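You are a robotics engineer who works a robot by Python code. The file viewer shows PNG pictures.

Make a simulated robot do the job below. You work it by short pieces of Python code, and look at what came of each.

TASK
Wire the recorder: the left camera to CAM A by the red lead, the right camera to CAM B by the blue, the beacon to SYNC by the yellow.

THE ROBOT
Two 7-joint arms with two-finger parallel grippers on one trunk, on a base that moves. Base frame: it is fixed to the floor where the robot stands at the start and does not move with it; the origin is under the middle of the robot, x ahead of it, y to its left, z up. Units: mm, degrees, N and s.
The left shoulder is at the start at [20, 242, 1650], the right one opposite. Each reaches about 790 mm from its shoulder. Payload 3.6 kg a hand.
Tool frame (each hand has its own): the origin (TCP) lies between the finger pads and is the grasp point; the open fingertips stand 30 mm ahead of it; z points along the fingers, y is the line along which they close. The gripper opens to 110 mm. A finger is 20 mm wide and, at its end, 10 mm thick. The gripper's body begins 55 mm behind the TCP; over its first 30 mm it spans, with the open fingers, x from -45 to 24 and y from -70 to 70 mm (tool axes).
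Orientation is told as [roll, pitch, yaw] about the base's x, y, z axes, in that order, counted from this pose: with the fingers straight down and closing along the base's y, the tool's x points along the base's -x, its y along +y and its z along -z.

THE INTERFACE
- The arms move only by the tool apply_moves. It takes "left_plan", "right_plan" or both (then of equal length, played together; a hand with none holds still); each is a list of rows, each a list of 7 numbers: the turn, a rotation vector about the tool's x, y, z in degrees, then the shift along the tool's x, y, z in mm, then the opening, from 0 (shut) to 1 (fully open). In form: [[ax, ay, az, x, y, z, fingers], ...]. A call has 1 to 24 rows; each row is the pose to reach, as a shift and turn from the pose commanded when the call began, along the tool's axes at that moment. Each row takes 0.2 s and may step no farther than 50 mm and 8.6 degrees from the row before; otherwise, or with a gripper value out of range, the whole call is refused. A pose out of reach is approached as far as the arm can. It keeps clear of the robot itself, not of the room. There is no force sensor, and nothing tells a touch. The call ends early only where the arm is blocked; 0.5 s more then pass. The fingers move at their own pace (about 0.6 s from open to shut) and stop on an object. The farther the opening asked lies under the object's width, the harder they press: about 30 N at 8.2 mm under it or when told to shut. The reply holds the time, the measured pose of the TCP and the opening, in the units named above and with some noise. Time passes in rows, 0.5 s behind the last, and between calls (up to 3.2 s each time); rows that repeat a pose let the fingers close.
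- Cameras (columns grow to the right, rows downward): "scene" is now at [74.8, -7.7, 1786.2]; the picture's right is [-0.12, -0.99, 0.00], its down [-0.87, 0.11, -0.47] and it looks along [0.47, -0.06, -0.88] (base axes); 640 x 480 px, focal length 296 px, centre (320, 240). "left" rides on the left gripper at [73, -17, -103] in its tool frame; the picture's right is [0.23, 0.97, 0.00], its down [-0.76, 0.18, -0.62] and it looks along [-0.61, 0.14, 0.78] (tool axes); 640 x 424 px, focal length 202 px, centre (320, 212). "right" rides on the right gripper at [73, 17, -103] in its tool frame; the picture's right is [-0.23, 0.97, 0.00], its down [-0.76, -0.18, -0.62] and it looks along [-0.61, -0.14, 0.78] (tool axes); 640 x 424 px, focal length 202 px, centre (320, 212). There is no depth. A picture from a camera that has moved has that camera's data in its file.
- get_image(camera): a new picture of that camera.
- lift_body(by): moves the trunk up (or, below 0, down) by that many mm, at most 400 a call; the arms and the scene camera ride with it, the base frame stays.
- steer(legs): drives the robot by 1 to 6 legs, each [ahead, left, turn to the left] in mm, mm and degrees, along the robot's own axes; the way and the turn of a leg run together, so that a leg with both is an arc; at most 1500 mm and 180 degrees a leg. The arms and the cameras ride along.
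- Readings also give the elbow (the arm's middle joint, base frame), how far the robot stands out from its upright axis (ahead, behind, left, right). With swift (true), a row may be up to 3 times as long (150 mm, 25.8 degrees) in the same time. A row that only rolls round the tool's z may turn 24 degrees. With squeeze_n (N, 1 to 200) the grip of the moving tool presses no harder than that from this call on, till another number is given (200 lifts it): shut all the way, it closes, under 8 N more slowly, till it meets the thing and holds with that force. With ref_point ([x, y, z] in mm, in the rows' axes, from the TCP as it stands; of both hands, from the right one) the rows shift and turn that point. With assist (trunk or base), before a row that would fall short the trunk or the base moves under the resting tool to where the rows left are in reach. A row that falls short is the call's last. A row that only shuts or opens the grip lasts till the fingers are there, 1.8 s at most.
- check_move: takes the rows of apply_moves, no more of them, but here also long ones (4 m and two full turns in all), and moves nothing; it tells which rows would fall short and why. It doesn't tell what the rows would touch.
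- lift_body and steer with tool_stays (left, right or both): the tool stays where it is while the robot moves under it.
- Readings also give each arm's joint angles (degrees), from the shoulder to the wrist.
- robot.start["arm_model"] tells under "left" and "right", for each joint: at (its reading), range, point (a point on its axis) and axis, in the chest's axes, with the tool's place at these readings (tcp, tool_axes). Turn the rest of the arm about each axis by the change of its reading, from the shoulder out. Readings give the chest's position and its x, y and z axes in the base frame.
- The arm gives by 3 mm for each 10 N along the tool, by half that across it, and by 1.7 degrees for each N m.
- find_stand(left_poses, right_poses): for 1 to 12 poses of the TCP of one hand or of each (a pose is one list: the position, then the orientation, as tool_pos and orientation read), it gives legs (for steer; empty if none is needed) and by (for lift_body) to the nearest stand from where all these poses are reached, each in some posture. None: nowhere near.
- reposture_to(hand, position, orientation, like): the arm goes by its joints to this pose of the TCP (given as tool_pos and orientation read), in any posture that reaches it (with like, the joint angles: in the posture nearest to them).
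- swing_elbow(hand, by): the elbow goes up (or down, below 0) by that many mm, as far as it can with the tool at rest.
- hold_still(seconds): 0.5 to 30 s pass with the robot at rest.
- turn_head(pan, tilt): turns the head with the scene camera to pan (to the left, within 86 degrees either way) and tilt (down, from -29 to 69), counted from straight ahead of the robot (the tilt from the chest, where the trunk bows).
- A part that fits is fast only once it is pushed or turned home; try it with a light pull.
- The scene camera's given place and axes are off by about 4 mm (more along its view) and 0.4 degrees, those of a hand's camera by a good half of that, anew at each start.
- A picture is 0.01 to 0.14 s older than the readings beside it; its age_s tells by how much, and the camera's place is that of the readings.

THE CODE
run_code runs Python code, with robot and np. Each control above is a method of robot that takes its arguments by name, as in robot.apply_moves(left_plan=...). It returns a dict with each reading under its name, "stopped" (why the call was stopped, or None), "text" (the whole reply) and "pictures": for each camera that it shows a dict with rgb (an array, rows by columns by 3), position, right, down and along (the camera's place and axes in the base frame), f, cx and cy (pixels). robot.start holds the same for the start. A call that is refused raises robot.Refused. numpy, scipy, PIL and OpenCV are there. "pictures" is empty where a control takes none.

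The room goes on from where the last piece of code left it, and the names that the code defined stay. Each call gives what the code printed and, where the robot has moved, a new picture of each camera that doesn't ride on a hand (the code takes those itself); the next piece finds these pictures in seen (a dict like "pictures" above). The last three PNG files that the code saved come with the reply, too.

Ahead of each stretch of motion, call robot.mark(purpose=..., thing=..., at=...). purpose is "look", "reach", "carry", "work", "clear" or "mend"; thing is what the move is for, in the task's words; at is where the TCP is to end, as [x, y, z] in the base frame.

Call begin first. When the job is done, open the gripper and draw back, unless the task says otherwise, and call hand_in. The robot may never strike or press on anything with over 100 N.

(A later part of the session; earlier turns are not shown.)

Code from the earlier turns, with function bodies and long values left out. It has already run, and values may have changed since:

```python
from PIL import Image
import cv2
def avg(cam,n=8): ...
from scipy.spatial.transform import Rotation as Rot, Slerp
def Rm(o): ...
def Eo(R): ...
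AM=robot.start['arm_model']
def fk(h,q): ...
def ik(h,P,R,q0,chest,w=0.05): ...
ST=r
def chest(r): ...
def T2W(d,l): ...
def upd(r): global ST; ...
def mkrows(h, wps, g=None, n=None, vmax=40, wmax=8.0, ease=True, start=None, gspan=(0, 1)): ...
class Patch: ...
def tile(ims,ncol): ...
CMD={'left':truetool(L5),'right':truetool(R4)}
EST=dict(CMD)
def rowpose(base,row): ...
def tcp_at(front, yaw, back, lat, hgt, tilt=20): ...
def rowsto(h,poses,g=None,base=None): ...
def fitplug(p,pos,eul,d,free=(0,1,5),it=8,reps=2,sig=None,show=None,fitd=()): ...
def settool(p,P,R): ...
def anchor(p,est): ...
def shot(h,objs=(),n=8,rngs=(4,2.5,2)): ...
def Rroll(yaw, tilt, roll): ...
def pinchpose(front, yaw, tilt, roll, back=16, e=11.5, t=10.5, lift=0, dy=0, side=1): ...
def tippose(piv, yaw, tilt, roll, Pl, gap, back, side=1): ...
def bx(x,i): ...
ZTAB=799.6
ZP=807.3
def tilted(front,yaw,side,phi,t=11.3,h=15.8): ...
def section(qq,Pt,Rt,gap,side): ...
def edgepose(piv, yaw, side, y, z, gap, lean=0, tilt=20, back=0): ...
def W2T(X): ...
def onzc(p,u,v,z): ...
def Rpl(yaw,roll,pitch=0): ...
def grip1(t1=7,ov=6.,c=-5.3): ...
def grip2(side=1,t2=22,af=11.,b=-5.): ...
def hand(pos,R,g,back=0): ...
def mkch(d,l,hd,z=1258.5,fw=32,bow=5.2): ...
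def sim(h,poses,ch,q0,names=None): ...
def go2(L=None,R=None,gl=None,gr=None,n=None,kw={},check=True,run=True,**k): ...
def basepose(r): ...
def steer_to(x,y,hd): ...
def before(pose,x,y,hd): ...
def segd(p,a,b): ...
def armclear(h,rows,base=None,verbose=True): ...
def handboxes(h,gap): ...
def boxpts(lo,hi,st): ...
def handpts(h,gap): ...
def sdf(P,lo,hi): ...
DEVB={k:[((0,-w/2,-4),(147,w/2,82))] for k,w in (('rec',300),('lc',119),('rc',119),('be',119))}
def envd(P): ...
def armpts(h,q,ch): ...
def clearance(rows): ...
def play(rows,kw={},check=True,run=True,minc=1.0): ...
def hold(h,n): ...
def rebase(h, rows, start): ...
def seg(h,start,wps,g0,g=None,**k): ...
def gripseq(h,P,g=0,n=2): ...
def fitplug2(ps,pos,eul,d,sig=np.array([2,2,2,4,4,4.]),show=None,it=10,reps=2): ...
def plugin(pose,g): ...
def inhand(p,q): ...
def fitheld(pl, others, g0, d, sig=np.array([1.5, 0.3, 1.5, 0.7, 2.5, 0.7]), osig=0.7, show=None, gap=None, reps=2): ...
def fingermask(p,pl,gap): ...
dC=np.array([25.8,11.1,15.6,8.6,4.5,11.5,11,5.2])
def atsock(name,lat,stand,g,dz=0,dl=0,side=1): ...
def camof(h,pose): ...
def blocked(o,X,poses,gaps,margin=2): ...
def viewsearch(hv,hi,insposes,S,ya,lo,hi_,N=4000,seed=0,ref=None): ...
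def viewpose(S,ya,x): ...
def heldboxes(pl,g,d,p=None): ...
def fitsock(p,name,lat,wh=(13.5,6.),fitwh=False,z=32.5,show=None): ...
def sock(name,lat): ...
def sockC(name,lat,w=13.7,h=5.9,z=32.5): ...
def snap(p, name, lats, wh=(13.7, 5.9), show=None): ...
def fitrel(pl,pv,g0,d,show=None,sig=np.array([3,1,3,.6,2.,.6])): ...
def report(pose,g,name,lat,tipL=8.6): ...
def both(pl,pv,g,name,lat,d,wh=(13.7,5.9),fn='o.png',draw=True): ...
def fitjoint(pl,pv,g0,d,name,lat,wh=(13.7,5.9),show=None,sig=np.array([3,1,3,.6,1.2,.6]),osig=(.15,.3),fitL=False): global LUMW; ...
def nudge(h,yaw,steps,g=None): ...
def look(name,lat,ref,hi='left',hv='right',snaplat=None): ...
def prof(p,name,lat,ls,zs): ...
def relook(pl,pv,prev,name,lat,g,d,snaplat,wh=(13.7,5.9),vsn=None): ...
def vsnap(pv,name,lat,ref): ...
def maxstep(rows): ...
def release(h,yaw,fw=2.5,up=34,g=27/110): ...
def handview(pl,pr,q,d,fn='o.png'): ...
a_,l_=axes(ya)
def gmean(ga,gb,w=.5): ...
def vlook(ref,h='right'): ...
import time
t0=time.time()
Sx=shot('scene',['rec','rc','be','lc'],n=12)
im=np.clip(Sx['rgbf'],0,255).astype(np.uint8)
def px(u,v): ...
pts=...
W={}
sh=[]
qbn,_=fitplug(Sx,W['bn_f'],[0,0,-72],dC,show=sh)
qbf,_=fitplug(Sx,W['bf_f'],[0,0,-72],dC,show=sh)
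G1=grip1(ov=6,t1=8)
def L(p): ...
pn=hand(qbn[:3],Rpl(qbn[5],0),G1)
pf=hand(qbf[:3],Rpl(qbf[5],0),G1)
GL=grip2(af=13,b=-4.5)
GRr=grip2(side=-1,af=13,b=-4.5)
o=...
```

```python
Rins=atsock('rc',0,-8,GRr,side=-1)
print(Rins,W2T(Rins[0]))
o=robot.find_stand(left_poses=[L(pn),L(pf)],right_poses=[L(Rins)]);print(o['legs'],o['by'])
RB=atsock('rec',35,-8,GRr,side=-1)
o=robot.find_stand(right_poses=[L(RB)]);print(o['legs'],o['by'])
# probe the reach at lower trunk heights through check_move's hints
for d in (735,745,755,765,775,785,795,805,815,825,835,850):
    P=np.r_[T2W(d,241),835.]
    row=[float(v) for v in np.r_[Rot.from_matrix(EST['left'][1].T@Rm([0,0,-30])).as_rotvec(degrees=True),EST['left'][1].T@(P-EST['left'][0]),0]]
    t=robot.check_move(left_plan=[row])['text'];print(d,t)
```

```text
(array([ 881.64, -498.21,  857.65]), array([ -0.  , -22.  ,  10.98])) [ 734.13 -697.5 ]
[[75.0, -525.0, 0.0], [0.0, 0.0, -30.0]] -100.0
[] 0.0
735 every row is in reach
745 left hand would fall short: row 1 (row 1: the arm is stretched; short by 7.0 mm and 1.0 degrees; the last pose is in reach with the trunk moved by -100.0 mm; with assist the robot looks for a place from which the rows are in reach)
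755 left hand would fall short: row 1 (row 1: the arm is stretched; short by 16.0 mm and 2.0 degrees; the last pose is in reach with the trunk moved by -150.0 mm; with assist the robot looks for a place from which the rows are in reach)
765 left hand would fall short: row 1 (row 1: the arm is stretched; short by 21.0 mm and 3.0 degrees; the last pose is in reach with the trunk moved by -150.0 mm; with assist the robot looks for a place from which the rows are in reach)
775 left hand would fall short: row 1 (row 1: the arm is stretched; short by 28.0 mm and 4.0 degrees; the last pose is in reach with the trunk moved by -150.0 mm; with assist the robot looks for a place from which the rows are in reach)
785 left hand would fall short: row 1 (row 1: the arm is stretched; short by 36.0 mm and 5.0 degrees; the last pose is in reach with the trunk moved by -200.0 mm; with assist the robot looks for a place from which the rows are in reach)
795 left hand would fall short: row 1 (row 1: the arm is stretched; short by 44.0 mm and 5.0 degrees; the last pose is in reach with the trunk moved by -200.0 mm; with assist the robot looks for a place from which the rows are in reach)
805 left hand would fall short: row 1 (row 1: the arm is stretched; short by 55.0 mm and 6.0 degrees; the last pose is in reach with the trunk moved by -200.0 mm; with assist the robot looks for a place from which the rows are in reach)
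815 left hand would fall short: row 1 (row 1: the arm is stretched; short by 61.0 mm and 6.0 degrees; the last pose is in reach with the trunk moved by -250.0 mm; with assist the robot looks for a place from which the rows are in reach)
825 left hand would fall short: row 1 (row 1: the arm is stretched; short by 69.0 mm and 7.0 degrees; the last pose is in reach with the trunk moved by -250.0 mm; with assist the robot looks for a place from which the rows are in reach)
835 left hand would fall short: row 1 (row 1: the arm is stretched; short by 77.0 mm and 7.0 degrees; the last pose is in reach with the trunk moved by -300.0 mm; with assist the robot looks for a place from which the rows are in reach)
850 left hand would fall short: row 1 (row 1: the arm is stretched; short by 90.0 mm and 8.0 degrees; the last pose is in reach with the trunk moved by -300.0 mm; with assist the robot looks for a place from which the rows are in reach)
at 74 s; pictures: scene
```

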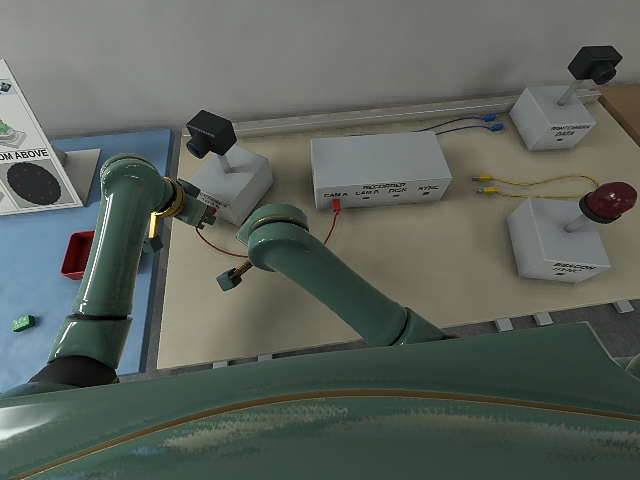

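```python
def simc(h,poses,ch,q0,names=None,verbose=True,ns=6):
    q=np.array(q0,float);pv=None;out=[];rg=np.array(AM[h]['range'])
    for k,(P,e) in enumerate(poses):
        P=np.array(P,float);e=np.array(e,float);best=(1e9,'');em=0
        for s in ([1] if pv is None else np.linspace(0,1,ns+1)[1:]):
            Q=P if pv is None else pv[0]+(P-pv[0])*s;E=e if pv is None else pv[1]+(e-pv[1])*s
            q,er,el=ik(h,Q,Rm(E),q,ch);em=max(em,er)
            D=envd(armpts(h,q,ch));kk=min(D,key=D.get)
            if D[kk]-48<best[0]: best=(D[kk]-48,kk)
        if verbose: print('  ',h[0],(names[k] if names else str(k)).ljust(6),np.round(W2T(P)),'z%.0f'%P[2],np.round(e),'q',np.round(q),'err %.0f'%em,'elb',np.round(W2T(el)),'%.0f'%el[2],'clr %.0f %s'%best)
        out.append((em,best[0],q.copy()));pv=(P,e)
    return out
def T3(d,l,z): return np.r_[T2W(d,l),z]
def up(p,dz): return (p[0]+[0,0,dz],p[1])
def mirv(x): return [x[0],-x[1],x[2],-x[3],x[4],-x[5]]
Src,yrc=sock('rc',0)
qL0=np.array([10,15,0,100,55,-110,15.]);qR0=np.array([10,15,0,100,55,-110,15.])
print(ST['right_joint angles'])
for (d,l,hd) in [(195,-525,-16),(195,-560,-8),(195,-600,-4),(195,-480,-20)]:
    ch=mkch(d,l,hd,z=1158,fw=55,bow=9);print(d,l,hd,'shoulders',np.round(W2T(ch[0]+ch[1]@[20,242,0])),np.round(W2T(ch[0]+ch[1]@[20,-242,0])))
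    HO=T3(690,-600,900);yh=0
    hl=hand(HO,Rpl(yh,-45),G1);hr=hand(HO,Rpl(yh,-45),GRr)
    vl=viewpose(Src,yrc,mirv([-46,-185,45,-4,10,-24]))
    simc('left',[(T3(600,-350,1000),[0,-10,-30]),up(pn,60),pn,up(pn,90),hl,vl,up(pf,60),pf],ch,qL0,['start','above','pick','lift','HO','view','abovef','pickf'])
    simc('right',[(T3(500,-780,1000),[0,-20,0]),hr,atsock('rc',0,40,GRr,side=-1),Rins],ch,qR0,['start','HO','pre','ins'])
```

```text
[15.4, -5.7, -48.4, 104.9, 31.0, -112.2, 126.1]
195 -525 -16 shoulders [ 381. -353.] [ 138. -772.]
   l start  [ 600. -350.] z1000 [  0. -10. -30.] q [ -20.   72.   48.  141.  143. -133.   75.] err 47 elb [515. -81.] 1079 clr 144 be
   l above  [ 855. -598.] z893 [  0.  -8. -70.] q [-63. 144.  45.  79. 134. -61.  -9.] err 24 elb [ 687. -338.] 1218 clr 89 rc
   l pick   [ 855. -598.] z833 [  0.  -8. -70.] q [-63. 144.  37.  83. 131. -47. -13.] err 52 elb [ 687. -336.] 1214 clr 87 rc
   l lift   [ 855. -598.] z923 [  0.  -8. -70.] q [-63. 144.  50.  76. 135. -68.  -7.] err 44 elb [ 687. -340.] 1219 clr 87 rc
   l HO     [ 694. -582.] z918 [-45.  -6.   6.] q [-49. 125.  27. 120. 135.  -8.  35.] err 5 elb [ 656. -228.] 1236 clr 92 wall
   l view   [ 723. -512.] z883 [-24.  -9.  19.] q [-38. 144.   1. 123. 161.   7.  18.] err 19 elb [ 649. -297.] 1307 clr 128 rec
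   l abovef [ 896. -594.] z893 [  0.  -8. -69.] q [-63. 144.  44.  73. 138. -61. -14.] err 42 elb [ 687. -338.] 1217 clr 71 wall
   l pickf  [ 896. -594.] z833 [  0.  -8. -69.] q [-63. 144.  36.  78. 135. -48. -18.] err 68 elb [ 688. -335.] 1214 clr 73 wall
   r start  [ 500. -780.] z1000 [  0. -20.   0.] q [  85.   28.  -72.  132.  116. -132.  128.] err 0 elb [  323. -1017.] 1096 clr 198 be
   r HO     [ 655. -605.] z914 [ 47. -15. -16.] q [ 50.   1. -58.  98.  68. -80.  86.] err 0 elb [ 336. -865.] 931 clr 84 table
   r pre    [ 686. -695.] z858 [ -0. -22.  11.] q [  66.   -3.  -71.   80.   70. -104.   77.] err 0 elb [ 389. -868.] 995 clr 100 table
   r ins    [ 734. -698.] z858 [ -0. -22.  11.] q [ 70. -10. -69.  62.  68. -95.  66.] err 0 elb [ 412. -837.] 1018 clr 73 rc
195 -560 -8 shoulders [ 355. -364.] [ 173. -812.]
   l start  [ 600. -350.] z1000 [  0. -10. -30.] q [  -7.   76.   32.  141.  136. -126.   68.] err 25 elb [476. -83.] 1091 clr 149 be
   l above  [ 855. -598.] z893 [  0.  -8. -70.] q [  64.   12.  -23.   62.   84. -134.    4.] err 0 elb [ 623. -414.] 1001 clr 40 rec
   l pick   [ 855. -598.] z833 [  0.  -8. -70.] q [  61.   12.  -25.   57.   74. -120.   -7.] err 0 elb [ 613. -413.] 985 clr 47 rc
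   l lift   [ 855. -598.] z923 [  0.  -8. -70.] q [  67.   13.  -24.   64.   90. -140.   10.] err 0 elb [ 630. -414.] 1014 clr 49 rc
   l HO     [ 694. -582.] z918 [-45.  -6.   6.] q [  28.   28.  -10.  115.  104. -110.   82.] err 0 elb [ 518. -278.] 902 clr 18 rec
   l view   [ 723. -512.] z883 [-24.  -9.  19.] q [  28.   36.  -14.  119.   91. -118.   99.] err 0 elb [ 522. -240.] 922 clr 21 rec
   l abovef [ 896. -594.] z893 [  0.  -8. -69.] q [  74.   12.  -31.   43.   80. -118.   -9.] err 0 elb [ 643. -425.] 1049 clr 26 rec
   l pickf  [ 896. -594.] z833 [  0.  -8. -69.] q [  72.   11.  -34.   34.   74. -105.  -19.] err 0 elb [ 637. -433.] 1038 clr 40 wall
   r start  [ 500. -780.] z1000 [  0. -20.   0.] q [  91.   31.  -77.  138.  119. -130.  141.] err 0 elb [  382. -1043.] 1123 clr 198 be
   r HO     [ 655. -605.] z914 [ 47. -15. -16.] q [ 53.   8. -63. 105.  62. -77.  99.] err 0 elb [ 377. -915.] 940 clr 93 table
   r pre    [ 686. -695.] z858 [ -0. -22.  11.] q [  69.    4.  -76.   87.   74. -105.   90.] err 0 elb [ 430. -911.] 1005 clr 109 be
   r ins    [ 734. -698.] z858 [ -0. -22.  11.] q [ 72.  -1. -74.  72.  72. -98.  80.] err 0 elb [ 446. -884.] 1019 clr 73 rc
195 -600 -4 shoulders [ 341. -393.] [ 191. -853.]
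   l start  [ 600. -350.] z1000 [  0. -10. -30.] q [ -11.   74.   37.  141.  136. -128.   63.] err 8 elb [ 432. -103.] 1081 clr 140 be
   l above  [ 855. -598.] z893 [  0.  -8. -70.] q [  65.   11.  -24.   61.   84. -134.    0.] err 0 elb [ 612. -429.] 1004 clr 39 be
   l pick   [ 855. -598.] z833 [  0.  -8. -70.] q [  61.   11.  -26.   56.   74. -120.  -10.] err 0 elb [ 603. -429.] 987 clr 37 be
   l lift   [ 855. -598.] z923 [  0.  -8. -70.] q [  67.   12.  -24.   62.   90. -140.    6.] err 0 elb [ 619. -429.] 1016 clr 37 be
   l HO     [ 694. -582.] z918 [-45.  -6.   6.] q [  30.   30.  -11.  114.  108. -110.   78.] err 0 elb [ 504. -288.] 910 clr 28 rec
   l view   [ 723. -512.] z883 [-24.  -9.  19.] q [  29.   38.  -15.  117.   93. -116.   94.] err 0 elb [ 504. -252.] 928 clr 31 rec
   l abovef [ 896. -594.] z893 [  0.  -8. -69.] q [  76.   11.  -33.   40.   81. -117.  -13.] err 0 elb [ 634. -441.] 1055 clr 35 rec
   l pickf  [ 896. -594.] z833 [  0.  -8. -69.] q [  74.    9.  -35.   31.   74. -103.  -24.] err 0 elb [ 628. -453.] 1046 clr 35 be
   r start  [ 500. -780.] z1000 [  0. -20.   0.] q [  97.   27.  -83.  140.  120. -127.  151.] err 0 elb [  432. -1052.] 1148 clr 198 be
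   r HO     [ 655. -605.] z914 [ 47. -15. -16.] q [ 58.   9. -69. 106.  58. -74. 109.] err 0 elb [ 414. -949.] 957 clr 101 be
   r pre    [ 686. -695.] z858 [ -0. -22.  11.] q [  74.    4.  -82.   89.   77. -103.   99.] err 0 elb [ 463. -937.] 1024 clr 109 be
   r ins    [ 734. -698.] z858 [ -0. -22.  11.] q [ 75.  -0. -80.  74.  75. -97.  88.] err 0 elb [ 473. -912.] 1033 clr 73 rc
195 -480 -20 shoulders [ 392. -321.] [ 121. -722.]
   l start  [ 600. -350.] z1000 [  0. -10. -30.] q [ -10.   77.   36.  141.  142. -130.   82.] err 58 elb [568. -69.] 1095 clr 164 be
   l above  [ 855. -598.] z893 [  0.  -8. -70.] q [  60.   17.  -17.   68.   85. -139.   14.] err 18 elb [ 646. -392.] 986 clr 22 rec
   l pick   [ 855. -598.] z833 [  0.  -8. -70.] q [  56.   17.  -19.   64.   75. -124.    3.] err 0 elb [ 635. -387.] 969 clr 44 rec
   l lift   [ 855. -598.] z923 [  0.  -8. -70.] q [  63.   18.  -18.   70.   92. -145.   21.] err 0 elb [ 655. -392.] 1000 clr 47 rec
   l HO     [ 694. -582.] z918 [-45.  -6.   6.] q [  23.   25.   -3.  121.   97. -111.   89.] err 0 elb [ 544. -266.] 887 clr -1 rec
   l view   [ 723. -512.] z883 [-24.  -9.  19.] q [  21.   35.   -7.  124.   88. -122.  109.] err 0 elb [ 558. -223.] 908 clr 2 rec
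   l abovef [ 896. -594.] z893 [  0.  -8. -69.] q [  68.   19.  -24.   53.   81. -125.    3.] err 0 elb [ 666. -396.] 1024 clr 6 rec
   l pickf  [ 896. -594.] z833 [  0.  -8. -69.] q [  65.   18.  -26.   47.   73. -112.   -7.] err 0 elb [ 658. -398.] 1009 clr 40 wall
   r start  [ 500. -780.] z1000 [  0. -20.   0.] q [  80.   29.  -65.  127.  115. -133.  117.] err 0 elb [ 277. -981.] 1072 clr 198 be
   r HO     [ 655. -605.] z914 [ 47. -15. -16.] q [ 48.  -1. -51.  95.  73. -84.  76.] err 0 elb [ 312. -817.] 925 clr 78 table
   r pre    [ 686. -695.] z858 [ -0. -22.  11.] q [  64.   -4.  -65.   76.   67. -103.   67.] err 0 elb [ 364. -827.] 987 clr 93 table
   r ins    [ 734. -698.] z858 [ -0. -22.  11.] q [ 69. -12. -64.  57.  65. -93.  56.] err 0 elb [ 392. -795.] 1017 clr 73 rc
at 74 s; pictures: none, as the robot has not moved
```

```python
t0=time.time()
def trunk(by): return dict(z=1258.5+by,fw=32-.38*by,bow=5.2-.062*by)
def B2W(d,l,hd,x,y,z,e): 
    return np.r_[T2W(d,l),0]+Rpl(hd,0)@[x,y,z],np.array([e[0],e[1],e[2]+hd])
for by,(d,l,hd) in [(-70,(195,-590,-8)),(-70,(195,-620,-4)),(-100,(190,-600,-2)),(-100,(190,-630,2))]:
    ch=mkch(d,l,hd,**trunk(by));print(by,d,l,hd,'shoulders',np.round(W2T(ch[0]+ch[1]@[20,242,0])),np.round(W2T(ch[0]+ch[1]@[20,-242,0])))
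    HO=T3(690,-660,925);yh=-5
    hl=hand(HO,Rpl(yh,-45),G1);hr=hand(HO,Rpl(yh,-45),GRr)
    vl=viewpose(Src,yrc,mirv([-46,-165,60,10,10,-24]))
    simc('left',[B2W(d,l,hd,500,230,1080+by,[0,-15,-30]),up(pn,60),pn,up(pn,90),hl,vl,up(pf,60),pf],ch,[40,25,-10,110,80,-130,30],['start','above','pick','lift','HO','view','abovef','pickf'],ns=3)
    simc('right',[B2W(d,l,hd,480,-150,1120+by,[0,-35,0]),hr,atsock('rc',0,40,GRr,side=-1),Rins],ch,[40,10,-30,110,60,-120,70],['start','HO','pre','ins'],ns=3)
print(time.time()-t0)
```

```text
-70 195 -590 -8 shoulders [ 358. -395.] [ 177. -844.]
   l start  [ 745. -565.] z1010 [  0. -15. -38.] q [  61.   42.  -37.  113.  117. -137.   72.] err 0 elb [ 621. -291.] 1052 clr 115 be
   l above  [ 855. -598.] z893 [  0.  -8. -70.] q [  62.   21.  -33.   66.   89. -124.    1.] err 0 elb [ 627. -399.] 1025 clr 67 be
   l pick   [ 855. -598.] z833 [  0.  -8. -70.] q [  59.   19.  -34.   59.   79. -112.   -9.] err 0 elb [ 616. -405.] 1008 clr 47 rc
   l lift   [ 855. -598.] z923 [  0.  -8. -70.] q [  65.   22.  -34.   68.   94. -129.    6.] err 0 elb [ 634. -395.] 1038 clr 53 rc
   l HO     [ 695. -643.] z943 [-45.  -6.   1.] q [ 37.  34. -24. 111. 104. -97.  76.] err 0 elb [ 554. -296.] 962 clr 51 rec
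   l view   [ 722. -532.] z898 [-24.  -9.   5.] q [  31.   48.  -23.  115.   96. -102.   80.] err 0 elb [ 538. -228.] 992 clr 60 rec
   l abovef [ 896. -594.] z893 [  0.  -8. -69.] q [  71.   19.  -39.   48.   86. -113.  -10.] err 0 elb [ 645. -419.] 1062 clr 40 wall
   l pickf  [ 896. -594.] z833 [  0.  -8. -69.] q [  69.   17.  -41.   39.   79. -100.  -20.] err 0 elb [ 638. -433.] 1050 clr 40 wall
   r start  [ 583. -909.] z1050 [  0. -35.  -8.] q [  72.   36.  -55.  130.  101. -142.  125.] err 0 elb [  342. -1086.] 1075 clr 228 table
   r HO     [ 654. -662.] z939 [ 47. -15. -21.] q [ 45.   7. -54. 108.  58. -84.  98.] err 0 elb [ 350. -931.] 940 clr 92 table
   r pre    [ 686. -695.] z858 [ -0. -22.  11.] q [  59.   -2.  -69.   83.   63. -108.   86.] err 0 elb [ 417. -898.] 993 clr 117 table
   r ins    [ 734. -698.] z858 [ -0. -22.  11.] q [ 64.  -8. -68.  68.  61. -99.  77.] err 0 elb [ 438. -876.] 1017 clr 73 rc
-70 195 -620 -4 shoulders [ 344. -414.] [ 194. -874.]
   l start  [ 742. -556.] z1010 [  0. -15. -34.] q [  61.   42.  -37.  113.  117. -137.   72.] err 0 elb [ 599. -292.] 1052 clr 106 be
   l above  [ 855. -598.] z893 [  0.  -8. -70.] q [  64.   19.  -34.   63.   88. -123.   -3.] err 0 elb [ 616. -413.] 1029 clr 51 be
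   l pick   [ 855. -598.] z833 [  0.  -8. -70.] q [  61.   17.  -35.   56.   79. -111.  -13.] err 0 elb [ 606. -420.] 1014 clr 42 be
   l lift   [ 855. -598.] z923 [  0.  -8. -70.] q [  66.   20.  -35.   65.   93. -128.    2.] err 0 elb [ 623. -409.] 1042 clr 47 be
   l HO     [ 695. -643.] z943 [-45.  -6.   1.] q [ 39.  35. -26. 109. 107. -97.  73.] err 0 elb [ 540. -304.] 968 clr 59 rec
   l view   [ 722. -532.] z898 [-24.  -9.   5.] q [  34.   47.  -26.  112.   98. -102.   75.] err 0 elb [ 522. -240.] 995 clr 66 rec
   l abovef [ 896. -594.] z893 [  0.  -8. -69.] q [  74.   17.  -41.   44.   86. -111.  -15.] err 0 elb [ 635. -435.] 1072 clr 40 wall
   l pickf  [ 896. -594.] z833 [  0.  -8. -69.] q [ 72.  13. -43.  32.  80. -98. -26.] err 0 elb [ 630. -454.] 1063 clr 40 wall
   r start  [ 605. -911.] z1050 [  0. -35.  -4.] q [  72.   36.  -55.  130.  101. -142.  125.] err 0 elb [  376. -1104.] 1075 clr 228 table
   r HO     [ 654. -662.] z939 [ 47. -15. -21.] q [ 45.   8. -56. 110.  54. -85. 104.] err 0 elb [ 372. -952.] 940 clr 92 table
   r pre    [ 686. -695.] z858 [ -0. -22.  11.] q [  59.   -2.  -70.   85.   64. -110.   92.] err 0 elb [ 437. -916.] 992 clr 116 table
   r ins    [ 734. -698.] z858 [ -0. -22.  11.] q [  64.   -6.  -69.   70.   62. -101.   83.] err 0 elb [ 456. -895.] 1015 clr 73 rc
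-100 190 -600 -2 shoulders [ 343. -392.] [ 209. -857.]
   l start  [ 734. -517.] z980 [  0. -15. -32.] q [  62.   44.  -38.  116.  118. -137.   73.] err 0 elb [ 590. -254.] 1023 clr 96 rec
   l above  [ 855. -598.] z893 [  0.  -8. -70.] q [  70.   15.  -36.   62.   91. -128.    2.] err 0 elb [ 623. -408.] 1015 clr 55 be
   l pick   [ 855. -598.] z833 [  0.  -8. -70.] q [  66.   14.  -37.   56.   81. -115.   -8.] err 0 elb [ 612. -412.] 996 clr 47 rc
   l lift   [ 855. -598.] z923 [  0.  -8. -70.] q [  73.   16.  -37.   63.   96. -132.    7.] err 0 elb [ 630. -405.] 1030 clr 52 be
   l HO     [ 695. -643.] z943 [-45.  -6.   1.] q [  48.   31.  -31.  109.  108. -100.   79.] err 0 elb [ 559. -300.] 948 clr 40 rec
   l view   [ 722. -532.] z898 [-24.  -9.   5.] q [  44.   45.  -32.  113.  102. -106.   83.] err 0 elb [ 542. -232.] 975 clr 48 rec
   l abovef [ 896. -594.] z893 [  0.  -8. -69.] q [  80.   13.  -44.   42.   89. -113.  -12.] err 0 elb [ 640. -428.] 1062 clr 40 wall
   l pickf  [ 896. -594.] z833 [  0.  -8. -69.] q [  78.   10.  -46.   32.   83. -101.  -22.] err 0 elb [ 633. -443.] 1048 clr 40 wall
   r start  [ 610. -877.] z1020 [  0. -35.  -2.] q [  75.   37.  -57.  132.  103. -142.  128.] err 0 elb [  397. -1086.] 1053 clr 205 table
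   r HO     [ 654. -662.] z939 [ 47. -15. -21.] q [ 48.  12. -52. 117.  60. -92. 109.] err 0 elb [ 390. -952.] 917 clr 70 table
   r pre    [ 686. -695.] z858 [ -0. -22.  11.] q [  63.    4.  -68.   93.   71. -118.   98.] err 0 elb [ 453. -922.] 970 clr 95 table
   r ins    [ 734. -698.] z858 [ -0. -22.  11.] q [  67.   -0.  -67.   80.   68. -109.   88.] err 0 elb [ 470. -904.] 988 clr 73 rc
-100 190 -630 2 shoulders [ 328. -412.] [ 227. -885.]
   l start  [ 727. -510.] z980 [  0. -15. -28.] q [  62.   44.  -38.  116.  118. -137.   73.] err 0 elb [ 565. -257.] 1023 clr 106 rec
   l above  [ 855. -598.] z893 [  0.  -8. -70.] q [  72.   12.  -37.   58.   89. -126.   -3.] err 0 elb [ 611. -422.] 1022 clr 39 be
   l pick   [ 855. -598.] z833 [  0.  -8. -70.] q [  68.   11.  -38.   52.   81. -114.  -13.] err 0 elb [ 602. -427.] 1004 clr 31 be
   l lift   [ 855. -598.] z923 [  0.  -8. -70.] q [  74.   13.  -37.   60.   95. -131.    2.] err 0 elb [ 618. -420.] 1036 clr 35 be
   l HO     [ 695. -643.] z943 [-45.  -6.   1.] q [  50.   31.  -33.  107.  111. -100.   76.] err 0 elb [ 544. -308.] 954 clr 48 rec
   l view   [ 722. -532.] z898 [-24.  -9.   5.] q [  47.   44.  -34.  110.  103. -106.   78.] err 0 elb [ 525. -244.] 978 clr 57 rec
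   l abovef [ 896. -594.] z893 [  0.  -8. -69.] q [  83.    9.  -47.   35.   89. -110.  -18.] err 0 elb [ 629. -449.] 1075 clr 41 wall
   l pickf  [ 896. -594.] z833 [  0.  -8. -69.] q [ 82.   4. -49.  21.  83. -96. -31.] err 0 elb [ 623. -474.] 1069 clr 26 be
   r start  [ 628. -877.] z1020 [  0. -35.   2.] q [  75.   37.  -57.  132.  103. -142.  128.] err 0 elb [  431. -1100.] 1053 clr 205 table
   r HO     [ 654. -662.] z939 [ 47. -15. -21.] q [ 49.  12. -54. 119.  57. -93. 116.] err 0 elb [ 414. -970.] 919 clr 71 table
   r pre    [ 686. -695.] z858 [ -0. -22.  11.] q [  63.    5.  -69.   94.   72. -120.  105.] err 0 elb [ 475. -936.] 970 clr 96 table
   r ins    [ 734. -698.] z858 [ -0. -22.  11.] q [  67.    1.  -67.   82.   69. -112.   94.] err 0 elb [ 489. -920.] 987 clr 73 rc
6.5505921840667725
at 74 s; pictures: none, as the robot has not moved
```

```python
bx,by_,bh=ST['robot x, y, heading'];bd,bl=W2T([bx,by_])
TL=B2W(bd,bl,bh,500,230,1080,[0,-15,-30]);TR=B2W(bd,bl,bh,480,-150,1120,[0,-35,0])
g=26/110
Pl=(EST['left'][0]+a_*2.0,Eo(EST['left'][1]))
n=10
rl=rowsto('left',[Pl],g=g)*2+seg('left',Pl,[(Pl[0]+[0,0,40],Pl[1]),(Pl[0]+[0,0,120]-a_*8,(Pl[1]+TL[1])/2),TL],g,n=n)
rr=mkrows('right',[((EST['right'][0]+TR[0])/2+[-10,0,15],(Eo(EST['right'][1])+TR[1])/2),TR],g=g,start=EST['right'],n=n+2)
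print(TL,TR,maxstep(rl),maxstep(rr))
play({'left':rl,'right':rr},run=False)
for k in range(5): print(rowpose(EST['left'],rl[k])[0]-Pl[0])
```

```text
(array([ 550.78,  377.16, 1080.  ]), array([  0. , -15. , -15.5])) (array([ 626.56,    4.26, 1120.  ]), array([  0. , -35. ,  14.5])) (np.float64(26.68413874975215), np.float64(1.5589350296960194)) (np.float64(31.694602580013246), np.float64(4.704739049680782))
clear {'l:table': 26.7, 'l:lc': 17.5, 'r:table': 56.2} {'left': array([  53.,   33.,  -28.,  107.,  119., -152.,   75.]), 'right': array([  35.,  -20.,   -8.,  124.,   48., -161.,   65.])}
12 every row is in reach
[0. 0. 0.]
[0. 0. 0.]
[-0.    0.   10.67]
[-0.   -0.   33.36]
[-1.16  0.22 60.  ]
at 74 s; pictures: scene
```

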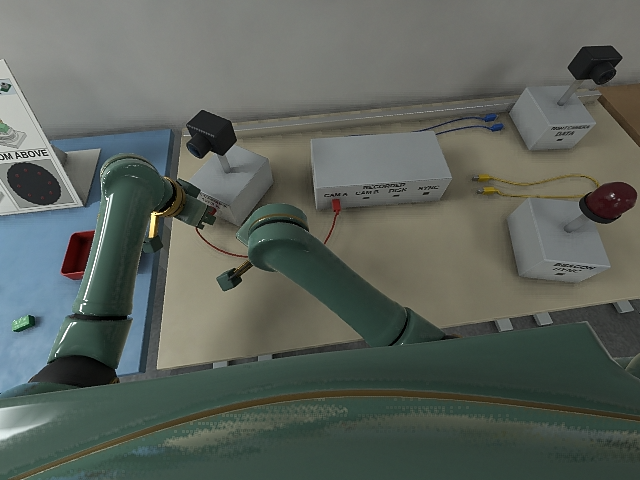

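```python
for tl,tr in [((510,230,1075,[0,-25,-30]),(530,-230,1120,[0,-50,0])),((520,230,1075,[0,-30,-25]),(540,-260,1120,[0,-55,5]))]:
    TL=B2W(bd,bl,bh,*tl);TR=B2W(bd,bl,bh,*tr)
    n=11
    rl=rowsto('left',[Pl],g=g)*2+seg('left',Pl,[(Pl[0]+[0,0,40],Pl[1]),(Pl[0]+[0,0,120]-a_*8,(Pl[1]+TL[1])/2),TL],g,n=n)
    rr=mkrows('right',[((EST['right'][0]+TR[0])/2+[-20,0,25],(Eo(EST['right'][1])+TR[1])/2),TR],g=g,start=EST['right'],n=n+2)
    print(maxstep(rl),maxstep(rr))
    play({'left':rl,'right':rr},run=False)
```

```text
(np.float64(23.61112644420841), np.float64(1.4067467597318186)) (np.float64(35.50277139256008), np.float64(5.0418315130966604))
clear {'l:table': 26.7, 'l:lc': 17.5, 'r:table': 56.7} {'left': array([  43.,   24.,  -13.,  111.,  104., -149.,   62.]), 'right': array([  37.,   20.,  -16.,  124.,   58., -126.,   68.])}
13 every row is in reach
(np.float64(23.963096506764654), np.float64(2.7997621719726618)) (np.float64(37.69816201939748), np.float64(5.590561868558218))
clear {'l:table': 26.7, 'l:lc': 17.5, 'r:table': 56.9} {'left': array([  39.,   17.,   -7.,  113.,   92., -148.,   58.]), 'right': array([  34.,   28.,  -12.,  124.,   57., -107.,   56.])}
13 every row is in reach
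at 74 s; pictures: scene
```

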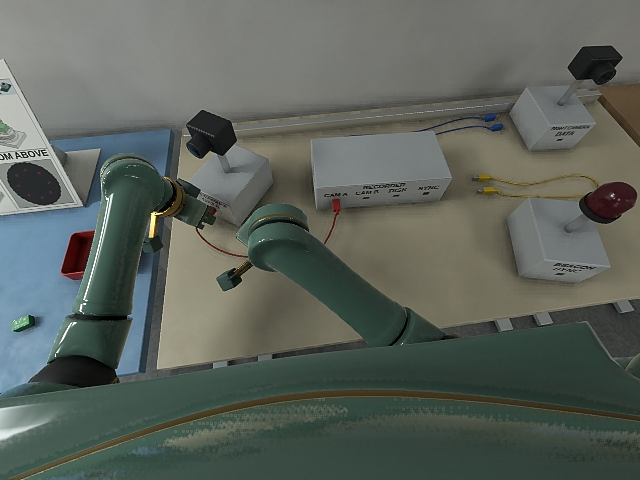

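```python
def simrows(h,rows,q0=None,ch=None):
    q=np.array(ST[h+'_joint angles']) if q0 is None else q0;ch=chest(ST) if ch is None else ch
    for row in rows: q,e,el=ik(h,*rowpose(EST[h],row),q,ch)
    return q
def drivecheck(qs,x,y,hd,N=24,gap=26):
    b0=basepose(ST);h0=ST['robot x, y, heading'][2];ch=chest(ST);dh=hd-h0
    v=Rpl(h0+dh/2,0).T@(np.array([x,y,0])-b0[0])/np.sinc(dh/360);best={}
    pts={}
    for h,q in qs.items():
        p,R,_=fk(h,q);pts[h+':hand']=(handpts(h,gap)@R.T+p)@ch[1].T+ch[0];pts[h+':arm']=armpts(h,q,ch)
    for s in np.linspace(0,1,N):
        P=b0[0]+Rpl(h0+dh*s/2,0)@v*s*np.sinc(dh*s/360);Q=Rpl(dh*s,0)
        for k,X in pts.items():
            D=envd((X-b0[0])@Q.T+P);kk=min(D,key=D.get);val=D[kk]-(48 if 'arm' in k else 0)
            if val<best.get(k,(1e9,))[0]: best[k]=(round(float(val)),kk,round(float(s),2))
    print('drive',best,'max d',max(W2T(b0[0]+Rpl(h0+dh*s/2,0)@v*s*np.sinc(dh*s/360))[0] for s in np.linspace(0,1,N)))
S1=(195,-590,-8);ch1=mkch(*S1,**trunk(-70))
for tl in [(500,230,1075,[0,-15,-45]),(500,250,1075,[0,-15,-30])]:
    tr=(530,-230,1120,[0,-50,0])
    TL=B2W(bd,bl,bh,*tl);TR=B2W(bd,bl,bh,*tr)
    n=11
    rl=rowsto('left',[Pl],g=g)*2+seg('left',Pl,[(Pl[0]+[0,0,40],Pl[1]),(Pl[0]+[0,0,120]-a_*8,(Pl[1]*.6+TL[1]*.4)),TL],g,n=n)
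    rr=mkrows('right',[((EST['right'][0]+TR[0])/2+[-20,0,25],(Eo(EST['right'][1])+TR[1])/2),TR],g=g,start=EST['right'],n=n+2)
    qs={'left':simrows('left',rl),'right':simrows('right',rr)};print(qs)
    drivecheck(qs,*T2W(S1[0],S1[1]),S1[2])
    HO=T3(690,-660,925);yh=-5
    hl=hand(HO,Rpl(yh,-45),G1);hr=hand(HO,Rpl(yh,-45),GRr)
    simc('left',[B2W(*S1,tl[0],tl[1],tl[2]-70,tl[3]),up(pn,60),pn,up(pn,90),hl,vl,up(pf,60),pf],ch1,qs['left'],['start','above','pick','lift','HO','view','abovef','pickf'],ns=3)
simc('right',[B2W(*S1,tr[0],tr[1],tr[2]-70,tr[3]),hr,atsock('rc',0,40,GRr,side=-1),Rins],ch1,qs['right'],['start','HO','pre','ins'],ns=3);
```

```text
{'left': array([  51.79,   32.33,  -25.96,  105.21,  120.3 , -150.8 ,   58.09]), 'right': array([  37.31,   19.83,  -15.74,  124.45,   57.87, -125.83,   68.46])}
drive {'left:hand': (30, 'lc', 0.17), 'left:arm': (109, 'lc', 0.39), 'right:hand': (61, 'be', 0.39), 'right:arm': (-13, 'be', 0.35)} max d 200.1349939776611
   l start  [ 745. -565.] z1005 [  0. -15. -53.] q [  55.   36.  -27.  111.  123. -150.   62.] err 0 elb [ 611. -313.] 1020 clr 88 rec
   l above  [ 855. -598.] z893 [  0.  -8. -70.] q [  59.   16.  -22.   66.   82. -131.    0.] err 0 elb [ 616. -421.] 1009 clr 49 be
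   l pick   [ 855. -598.] z833 [  0.  -8. -70.] q [  56.   15.  -24.   59.   73. -117.  -11.] err 0 elb [ 606. -421.] 996 clr 45 be
   l lift   [ 855. -598.] z923 [  0.  -8. -70.] q [  62.   17.  -23.   68.   89. -137.    7.] err 0 elb [ 624. -418.] 1022 clr 48 be
   l HO     [ 695. -643.] z943 [-45.  -6.   1.] q [  33.   26.  -16.  111.  104. -109.   78.] err 0 elb [ 536. -327.] 937 clr 41 rec
   l view   [ 722. -532.] z898 [-24.  -9.   5.] q [  27.   39.  -14.  115.   97. -115.   81.] err 0 elb [ 522. -257.] 958 clr 44 rec
   l abovef [ 896. -594.] z893 [  0.  -8. -69.] q [  69.   17.  -32.   48.   81. -116.  -10.] err 0 elb [ 641. -427.] 1055 clr 40 wall
   l pickf  [ 896. -594.] z833 [  0.  -8. -69.] q [  68.   15.  -34.   39.   75. -103.  -21.] err 0 elb [ 635. -438.] 1045 clr 40 wall
{'left': array([  50.39,   34.02,  -24.61,  107.04,  117.99, -151.79,   71.57]), 'right': array([  37.31,   19.83,  -15.74,  124.45,   57.87, -125.83,   68.46])}
drive {'left:hand': (30, 'lc', 0.22), 'left:arm': (110, 'lc', 0.39), 'right:hand': (61, 'be', 0.39), 'right:arm': (-13, 'be', 0.35)} max d 200.1349939776611
   l start  [ 752. -546.] z1005 [  0. -15. -38.] q [  53.   38.  -26.  113.  121. -151.   75.] err 0 elb [ 607. -302.] 1020 clr 89 rec
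   l above  [ 855. -598.] z893 [  0.  -8. -70.] q [  59.   15.  -20.   66.   81. -132.    0.] err 0 elb [ 614. -424.] 1008 clr 46 be
   l pick   [ 855. -598.] z833 [  0.  -8. -70.] q [  56.   14.  -23.   59.   72. -117.  -11.] err 0 elb [ 605. -423.] 995 clr 43 be
   l lift   [ 855. -598.] z923 [  0.  -8. -70.] q [  61.   16.  -21.   68.   88. -138.    7.] err 0 elb [ 622. -421.] 1020 clr 46 be
   l HO     [ 695. -643.] z943 [-45.  -6.   1.] q [  33.   25.  -15.  111.  104. -110.   79.] err 0 elb [ 534. -331.] 934 clr 41 rec
   l view   [ 722. -532.] z898 [-24.  -9.   5.] q [  26.   38.  -12.  115.   97. -116.   81.] err 0 elb [ 520. -261.] 954 clr 43 rec
   l abovef [ 896. -594.] z893 [  0.  -8. -69.] q [  69.   17.  -31.   48.   81. -117.  -10.] err 0 elb [ 641. -428.] 1054 clr 40 wall
   l pickf  [ 896. -594.] z833 [  0.  -8. -69.] q [  68.   15.  -34.   39.   74. -103.  -21.] err 0 elb [ 635. -439.] 1045 clr 40 wall
   r start  [  600. -1002.] z1050 [  0. -50.  -8.] q [  39.   19.  -14.  130.   61. -132.   72.] err 0 elb [ 298. -996.] 941 clr 93 table
   r HO     [ 654. -662.] z939 [ 47. -15. -21.] q [  27.  -11.  -34.  108.   53. -101.   80.] err 0 elb [ 312. -817.] 904 clr 57 table
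   r pre    [ 686. -695.] z858 [ -0. -22.  11.] q [  43.  -12.  -48.   83.   45. -117.   72.] err 0 elb [ 378. -833.] 946 clr 73 table
   r ins    [ 734. -698.] z858 [ -0. -22.  11.] q [  52.  -15.  -48.   68.   44. -106.   66.] err 0 elb [ 413. -829.] 980 clr 73 rc
at 74 s; pictures: none, as the robot has not moved
```

```python
def legsfor(stands):
    x0,y0,h0=ST['robot x, y, heading'];legs=[]
    for d,l,hd in stands:
        x,y=T2W(d,l);dh=hd-h0
        v=Rpl(h0+dh/2,0).T@np.array([x-x0,y-y0,0])/np.sinc(dh/360);legs.append([float(v[0]),float(v[1]),float(dh)]);x0,y0,h0=x,y,hd
    return legs
def drivecheck(qs,stands,N=16,gap=26,extra=None):
    b0=basepose(ST);h00=ST['robot x, y, heading'][2];ch=chest(ST);best={};pts={}
    for h,q in qs.items():
        p,R,_=fk(h,q);pts[h+':hand']=(handpts(h,gap)@R.T+p)@ch[1].T+ch[0];pts[h+':arm']=armpts(h,q,ch)
    P0=b0[0].copy();h0=h00;md=0
    for i,(va,vl_,dh) in enumerate(legsfor(stands)):
        for s in np.linspace(0,1,N):
            P=P0+Rpl(h0+dh*s/2,0)@[va,vl_,0]*s*np.sinc(dh*s/360);Q=Rpl(h0+dh*s-h00,0);md=max(md,W2T(P)[0])
            for k,X in pts.items():
                D=envd((X-b0[0])@Q.T+P);kk=min(D,key=D.get);val=D[kk]-(48 if 'arm' in k else 0)
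                if val<best.get(k,(1e9,))[0]: best[k]=(round(float(val)),kk,round(float(i+s),2))
        P0=P;h0+=dh
    print('drive',best,'max d %.0f'%md);return min(v[0] for v in best.values())
def drive(stands):
    b0=basepose(ST);r=robot.steer(legs=legsfor(stands));upd(r);b1=basepose(r);Q=b1[1]@b0[1].T
    for D in (CMD,EST):
        for h in D: D[h]=(b1[0]+Q@(D[h][0]-b0[0]),Q@D[h][1])
    print(r['robot x, y, heading'],W2T(r['robot x, y, heading']),r['stopped'],[l for l in r['text'].split('\n') if ':' not in l or 'bump' in l])
    for h in('left','right'): print(h,r[h+'_tool_pos'],EST[h][0],r[h+'_orientation'],Eo(EST[h][1]))
    return r
tl=(500,230,1085,[0,-15,-45]);TL=B2W(bd,bl,bh,*tl)
rl=rowsto('left',[Pl],g=g)*2+seg('left',Pl,[(Pl[0]+[0,0,40],Pl[1]),(Pl[0]+[0,0,120]-a_*8,(Pl[1]*.6+TL[1]*.4)),TL],g,n=n)
qL=simrows('left',rl)
for tr in [(530,-230,1120,[0,-50,0]),(560,-200,1150,[0,-40,0]),(520,-200,1120,[10,-30,-10]),(500,-220,1120,[20,-25,-15])]:
    TR=B2W(bd,bl,bh,*tr)
    rr=mkrows('right',[((EST['right'][0]+TR[0])/2+[-20,0,25],(Eo(EST['right'][1])+TR[1])/2),TR],g=g,start=EST['right'],n=n+2)
    qR=simrows('right',rr);ch=chest(ST);print(tr,np.round(qR),'elbow',np.round(ch[1]@fk('right',qR)[2][3]+ch[0]))
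    drivecheck({'left':qL,'right':qR},[S1])
    drivecheck({'left':qL,'right':qR},[(115,-380,14.5),S1])
```

```text
(530, -230, 1120, [0, -50, 0]) [  37.   20.  -16.  124.   58. -126.   68.] elbow [ 436. -243. 1021.]
drive {'left:hand': (40, 'lc', 0.13), 'left:arm': (114, 'lc', 0.4), 'right:hand': (61, 'be', 0.4), 'right:arm': (-13, 'be', 0.33)} max d 200
drive {'left:hand': (49, 'lc', 0.33), 'left:arm': (143, 'be', 2.0), 'right:hand': (57, 'be', 0.93), 'right:arm': (-3, 'be', 0.6)} max d 195
(560, -200, 1150, [0, -40, 0]) [  48.   -5.   -4.  111.   57. -151.   65.] elbow [ 454. -105. 1050.]
drive {'left:hand': (40, 'lc', 0.13), 'left:arm': (114, 'lc', 0.4), 'right:hand': (122, 'be', 0.4), 'right:arm': (-34, 'be', 0.47)} max d 200
drive {'left:hand': (49, 'lc', 0.33), 'left:arm': (143, 'be', 2.0), 'right:hand': (113, 'be', 0.93), 'right:arm': (-13, 'be', 0.87)} max d 195
(520, -200, 1120, [10, -30, -10]) [  44.  -20.    9.  115.   53. -161.   64.] elbow [ 412.  -42. 1046.]
drive {'left:hand': (40, 'lc', 0.13), 'left:arm': (114, 'lc', 0.4), 'right:hand': (95, 'be', 0.47), 'right:arm': (-25, 'be', 0.6)} max d 200
drive {'left:hand': (49, 'lc', 0.33), 'left:arm': (143, 'be', 2.0), 'right:hand': (90, 'be', 0.87), 'right:arm': (-6, 'be', 1.13)} max d 195
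(500, -220, 1120, [20, -25, -15]) [  42.  -20.   16.  117.   61. -161.   66.] elbow [ 407.  -47. 1038.]
drive {'left:hand': (40, 'lc', 0.13), 'left:arm': (114, 'lc', 0.4), 'right:hand': (76, 'be', 0.4), 'right:arm': (-27, 'be', 0.53)} max d 200
drive {'left:hand': (49, 'lc', 0.33), 'left:arm': (143, 'be', 2.0), 'right:hand': (75, 'be', 0.93), 'right:arm': (-6, 'be', 1.07)} max d 195
at 74 s; pictures: none, as the robot has not moved
```

```python
for tr in [(530,-230,1120,[0,-50,0]),(480,-270,1110,[0,-45,0]),(450,-290,1110,[0,-35,-5])]:
    TR=B2W(bd,bl,bh,*tr)
    rr=mkrows('right',[((EST['right'][0]+TR[0])/2+[-20,0,25],(Eo(EST['right'][1])+TR[1])/2),TR],g=g,start=EST['right'],n=n+2)
    qR=simrows('right',rr);ch=chest(ST);print(tr,np.round(qR),'elbow',np.round(ch[1]@fk('right',qR)[2][3]+ch[0]))
    for mid in [(110,-250,-8),(80,-300,-8),(70,-330,0),(50,-330,0)]:
        print(mid,end=' ');drivecheck({'left':qL,'right':qR},[mid,S1])
```

```text
(530, -230, 1120, [0, -50, 0]) [  37.   20.  -16.  124.   58. -126.   68.] elbow [ 436. -243. 1021.]
(110, -250, -8) drive {'left:hand': (40, 'lc', 0.27), 'left:arm': (125, 'lc', 0.67), 'right:hand': (57, 'be', 0.73), 'right:arm': (44, 'be', 0.4)} max d 195
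(80, -300, -8) drive {'left:hand': (41, 'lc', 0.27), 'left:arm': (140, 'lc', 0.6), 'right:hand': (57, 'be', 0.6), 'right:arm': (45, 'be', 0.33)} max d 195
(70, -330, 0) drive {'left:hand': (44, 'lc', 0.27), 'left:arm': (143, 'be', 2.0), 'right:hand': (57, 'be', 0.8), 'right:arm': (36, 'be', 0.4)} max d 195
(50, -330, 0) drive {'left:hand': (46, 'lc', 0.27), 'left:arm': (143, 'be', 2.0), 'right:hand': (57, 'be', 0.6), 'right:arm': (43, 'be', 0.4)} max d 195
(480, -270, 1110, [0, -45, 0]) [  30.    3.    4.  133.   66. -149.   60.] elbow [ 394. -169.  988.]
(110, -250, -8) drive {'left:hand': (40, 'lc', 0.27), 'left:arm': (125, 'lc', 0.67), 'right:hand': (45, 'be', 0.8), 'right:arm': (69, 'be', 0.53)} max d 195
(80, -300, -8) drive {'left:hand': (41, 'lc', 0.27), 'left:arm': (140, 'lc', 0.6), 'right:hand': (45, 'be', 0.67), 'right:arm': (70, 'be', 0.47)} max d 195
(70, -330, 0) drive {'left:hand': (44, 'lc', 0.27), 'left:arm': (143, 'be', 2.0), 'right:hand': (52, 'be', 0.73), 'right:arm': (61, 'be', 0.47)} max d 195
(50, -330, 0) drive {'left:hand': (46, 'lc', 0.27), 'left:arm': (143, 'be', 2.0), 'right:hand': (44, 'be', 0.73), 'right:arm': (69, 'be', 0.47)} max d 195
(450, -290, 1110, [0, -35, -5]) [  37.  -20.   19.  133.   48. -161.   42.] elbow [ 385.  -53. 1019.]
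(110, -250, -8) drive {'left:hand': (40, 'lc', 0.27), 'left:arm': (125, 'lc', 0.67), 'right:hand': (28, 'be', 0.73), 'right:arm': (77, 'be', 0.73)} max d 195
(80, -300, -8) drive {'left:hand': (41, 'lc', 0.27), 'left:arm': (140, 'lc', 0.6), 'right:hand': (27, 'be', 0.6), 'right:arm': (81, 'be', 0.67)} max d 195
(70, -330, 0) drive {'left:hand': (44, 'lc', 0.27), 'left:arm': (143, 'be', 2.0), 'right:hand': (31, 'be', 0.67), 'right:arm': (71, 'be', 0.67)} max d 195
(50, -330, 0) drive {'left:hand': (46, 'lc', 0.27), 'left:arm': (143, 'be', 2.0), 'right:hand': (27, 'be', 0.67), 'right:arm': (83, 'be', 0.67)} max d 195
at 74 s; pictures: none, as the robot has not moved
```

```python
tr=(515,-245,1120,[0,-50,0]);TR=B2W(bd,bl,bh,*tr)
rr=mkrows('right',[((EST['right'][0]+TR[0])/2+[-20,0,25],(Eo(EST['right'][1])+TR[1])/2),TR],g=g,start=EST['right'],n=n+2)
print(maxstep(rl),maxstep(rr))
robot.mark(purpose='clear',thing='red lead plug in the left camera',at=[float(v) for v in TL[0]])
r=play({'left':rl,'right':rr},minc=-5)
Sx2=shot('scene',['rec','rc','be','lc'],n=8)
qs={h:np.array(ST[h+'_joint angles']) for h in EST}
drivecheck(qs,[(105,-280,-8),S1])
pl=avg('left',6)
im=np.clip(Sx2['rgbf'],0,255).astype(np.uint8)
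Image.fromarray(np.hstack([cv2.resize(im[120:280,150:390],None,fx=4,fy=4,interpolation=cv2.INTER_CUBIC),cv2.resize(np.clip(pl['rgbf'],0,255).astype(np.uint8),(966,640))])).save('a.png')
```

```text
(np.float64(24.37977221942705), np.float64(1.7123420957643207)) (np.float64(35.96880308545376), np.float64(5.03651892240634))
clear {'l:table': 26.7, 'l:lc': 17.5, 'r:table': 56.7} {'left': array([  54.,   33.,  -27.,  105.,  122., -151.,   59.]), 'right': array([  34.,   20.,  -12.,  128.,   60., -128.,   67.])}
t 77.3 left [549.9, 376.5, 1082.2] [0.2, -14.8, -30.6] gap 25.8 q [57.1, 37.3, -33.5, 105.1, 118.8, -140.6, 54.1] elb [282.3, 503.2, 1116.1] chest [156.1, 39.0, 1257.1] stopped None
t 77.3 right [684.9, -80.3, 1122.5] [-0.3, -49.8, 14.6] gap 24.7 q [35.4, 23.1, -13.1, 127.9, 62.1, -127.5, 69.6] elb [430.3, -258.8, 1021.4] chest [156.1, 39.0, 1257.1] stopped None
drive {'left:hand': (38, 'lc', 0.27), 'left:arm': (135, 'lc', 0.67), 'right:hand': (58, 'be', 0.6), 'right:arm': (47, 'be', 0.33)} max d 195
at 77 s; pictures: scene, a.png
```

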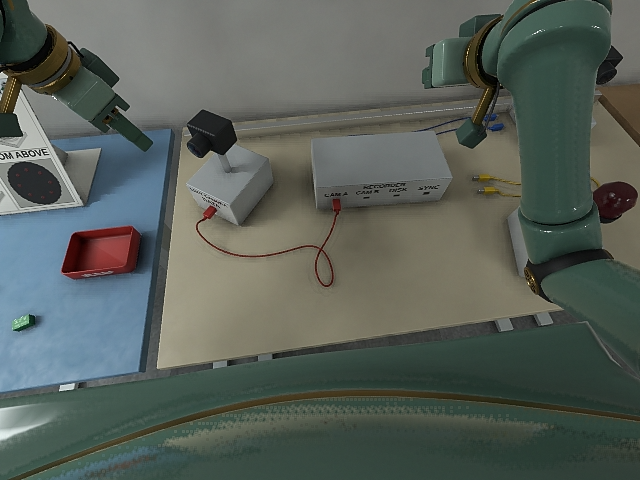

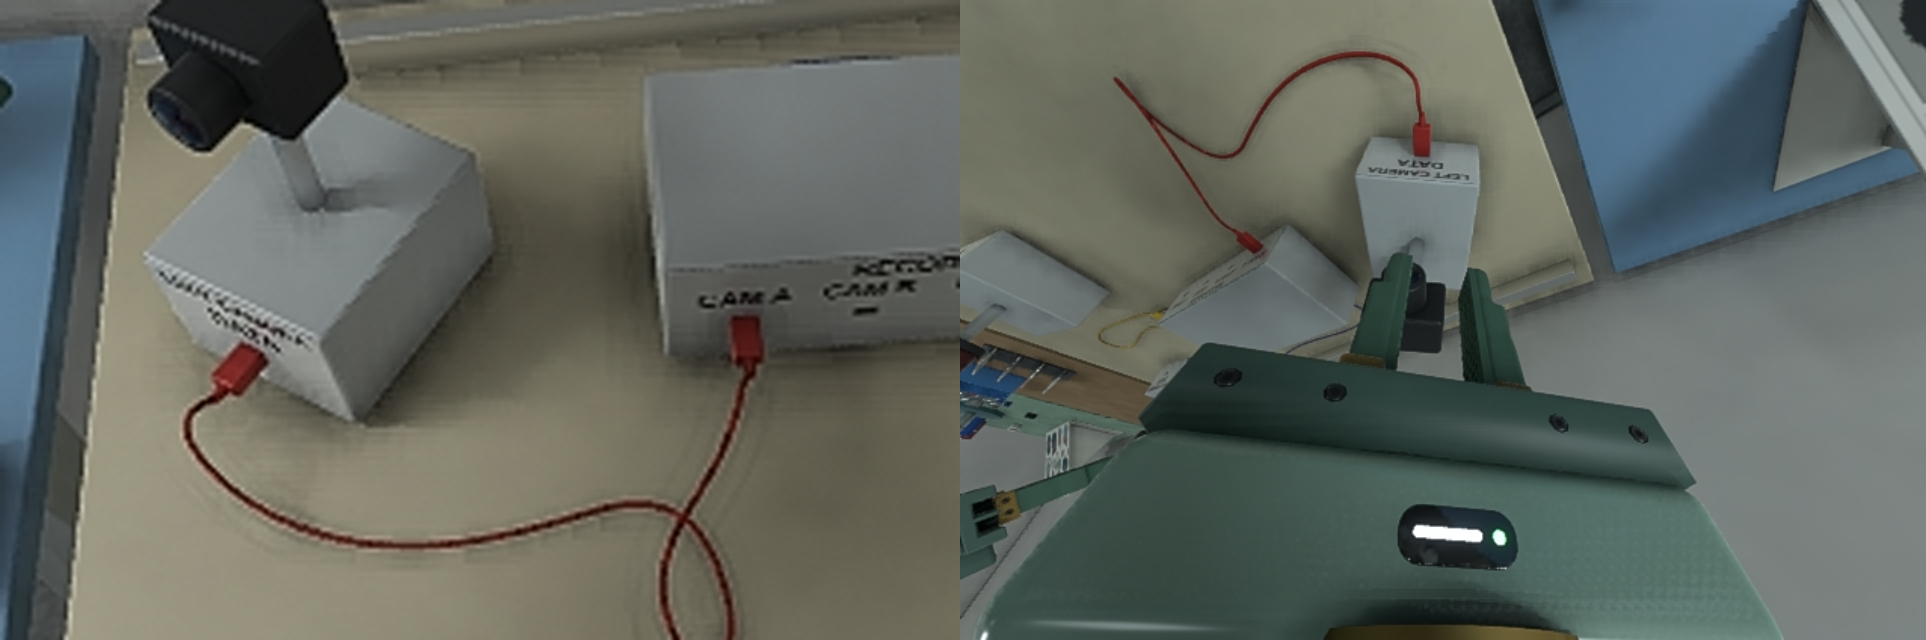

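```python
robot.mark(purpose='reach',thing='blue lead (drive to its plugs)',at=[float(v) for v in B2W(*S1,*tl)[0]])
r=drive([(100,-280,-8),S1])
print(r['text'])
```

```text
[325.3, -522.5, -9.0] [ 188.57 -585.87] None []
left [854.7, -374.0, 1083.1] [ 855.74 -374.63 1085.  ] [0.2, -14.9, -53.9] [ -0.  -15.  -54.1]
right [797.4, -847.1, 1120.8] [ 795.43 -846.03 1120.  ] [-0.1, -50.0, -8.7] [  0.  -50.   -9.1]
t: 82.0
left_tool_pos: [854.7, -374.0, 1083.1]
left_orientation: [0.2, -14.9, -53.9]
left_finger_gap: 25.8
left_joint angles: [57.0, 37.3, -33.5, 105.1, 118.8, -140.6, 54.1]
left_elbow: [660.1, -153.4, 1115.7]
right_tool_pos: [797.4, -847.1, 1120.8]
right_orientation: [-0.1, -50.0, -8.7]
right_finger_gap: 24.7
right_joint angles: [35.4, 23.0, -13.2, 127.9, 62.0, -127.4, 69.7]
right_elbow: [492.3, -912.8, 1020.7]
trunk travel left (down, up): [-371.0, 392.0]
robot x, y, heading: [325.3, -522.5, -9.0]
stands out: [544.0, 305.0, 497.0, 423.0]
chest position: [361.1, -529.9, 1258.0]
chest axes: [[0.9837, -0.1553, -0.0912], [0.1558, 0.9878, -0.0006], [0.0902, -0.0136, 0.9958]]
head pan, tilt: [-7.1, 61.7]
at 82 s; pictures: scene
```

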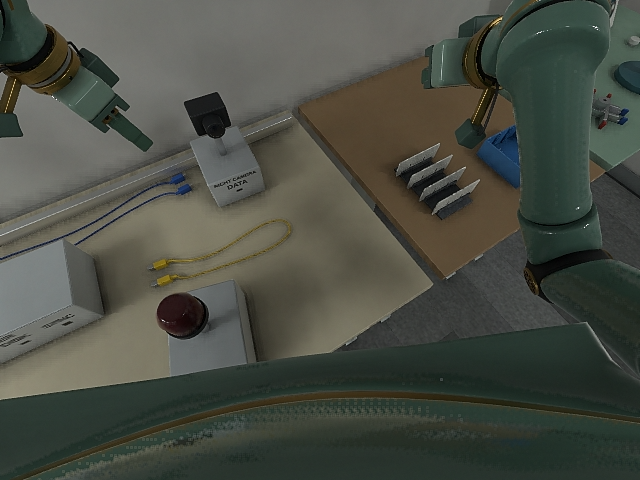

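```python
S3=shot('scene',['rec','rc','be'],n=10,rngs=(7,4,2.5,2))
L34=shot('left',['rec','rc','be'],rngs=(7,4,2.5,2))
R27=shot('right')
print(S3['jit'],L34['jit'])
def U8(p,gain=1): return np.clip(p['rgbf']*gain,0,255).astype(np.uint8)
Image.fromarray(np.hstack([cv2.resize(U8(L34,1.2),None,fx=1.5,fy=1.5,interpolation=cv2.INTER_CUBIC),cv2.resize(U8(R27),None,fx=1.5,fy=1.5,interpolation=cv2.INTER_CUBIC)])).save('a.png')
Image.fromarray(cv2.resize(U8(S3,1.3)[90:330,40:320],None,fx=5,fy=5,interpolation=cv2.INTER_CUBIC)).save('b.png')
```

```text
Lp46 tool [ 857.46 -374.51 1083.99] [  0.11 -15.02 -53.97] | est [ 855.74 -374.63 1085.  ] [ -0.  -15.  -54.1] | given [ 855.21 -374.62 1083.15] [  0.06 -15.02 -53.96] | pts 169
Rp47 tool [ 795.43 -846.03 1120.  ] [ -0.14 -49.91  -8.86] | est [ 795.43 -846.03 1120.  ] [  0.  -50.   -9.1] | given [ 798.06 -847.24 1120.34] [ -0.24 -49.85  -8.7 ] | pts 0
[-0.07  0.09  0.21  1.76  0.18  0.16] [-0.03  0.09  0.01  1.07 -0.09  1.52]
at 82 s; pictures: a.png, b.png
```

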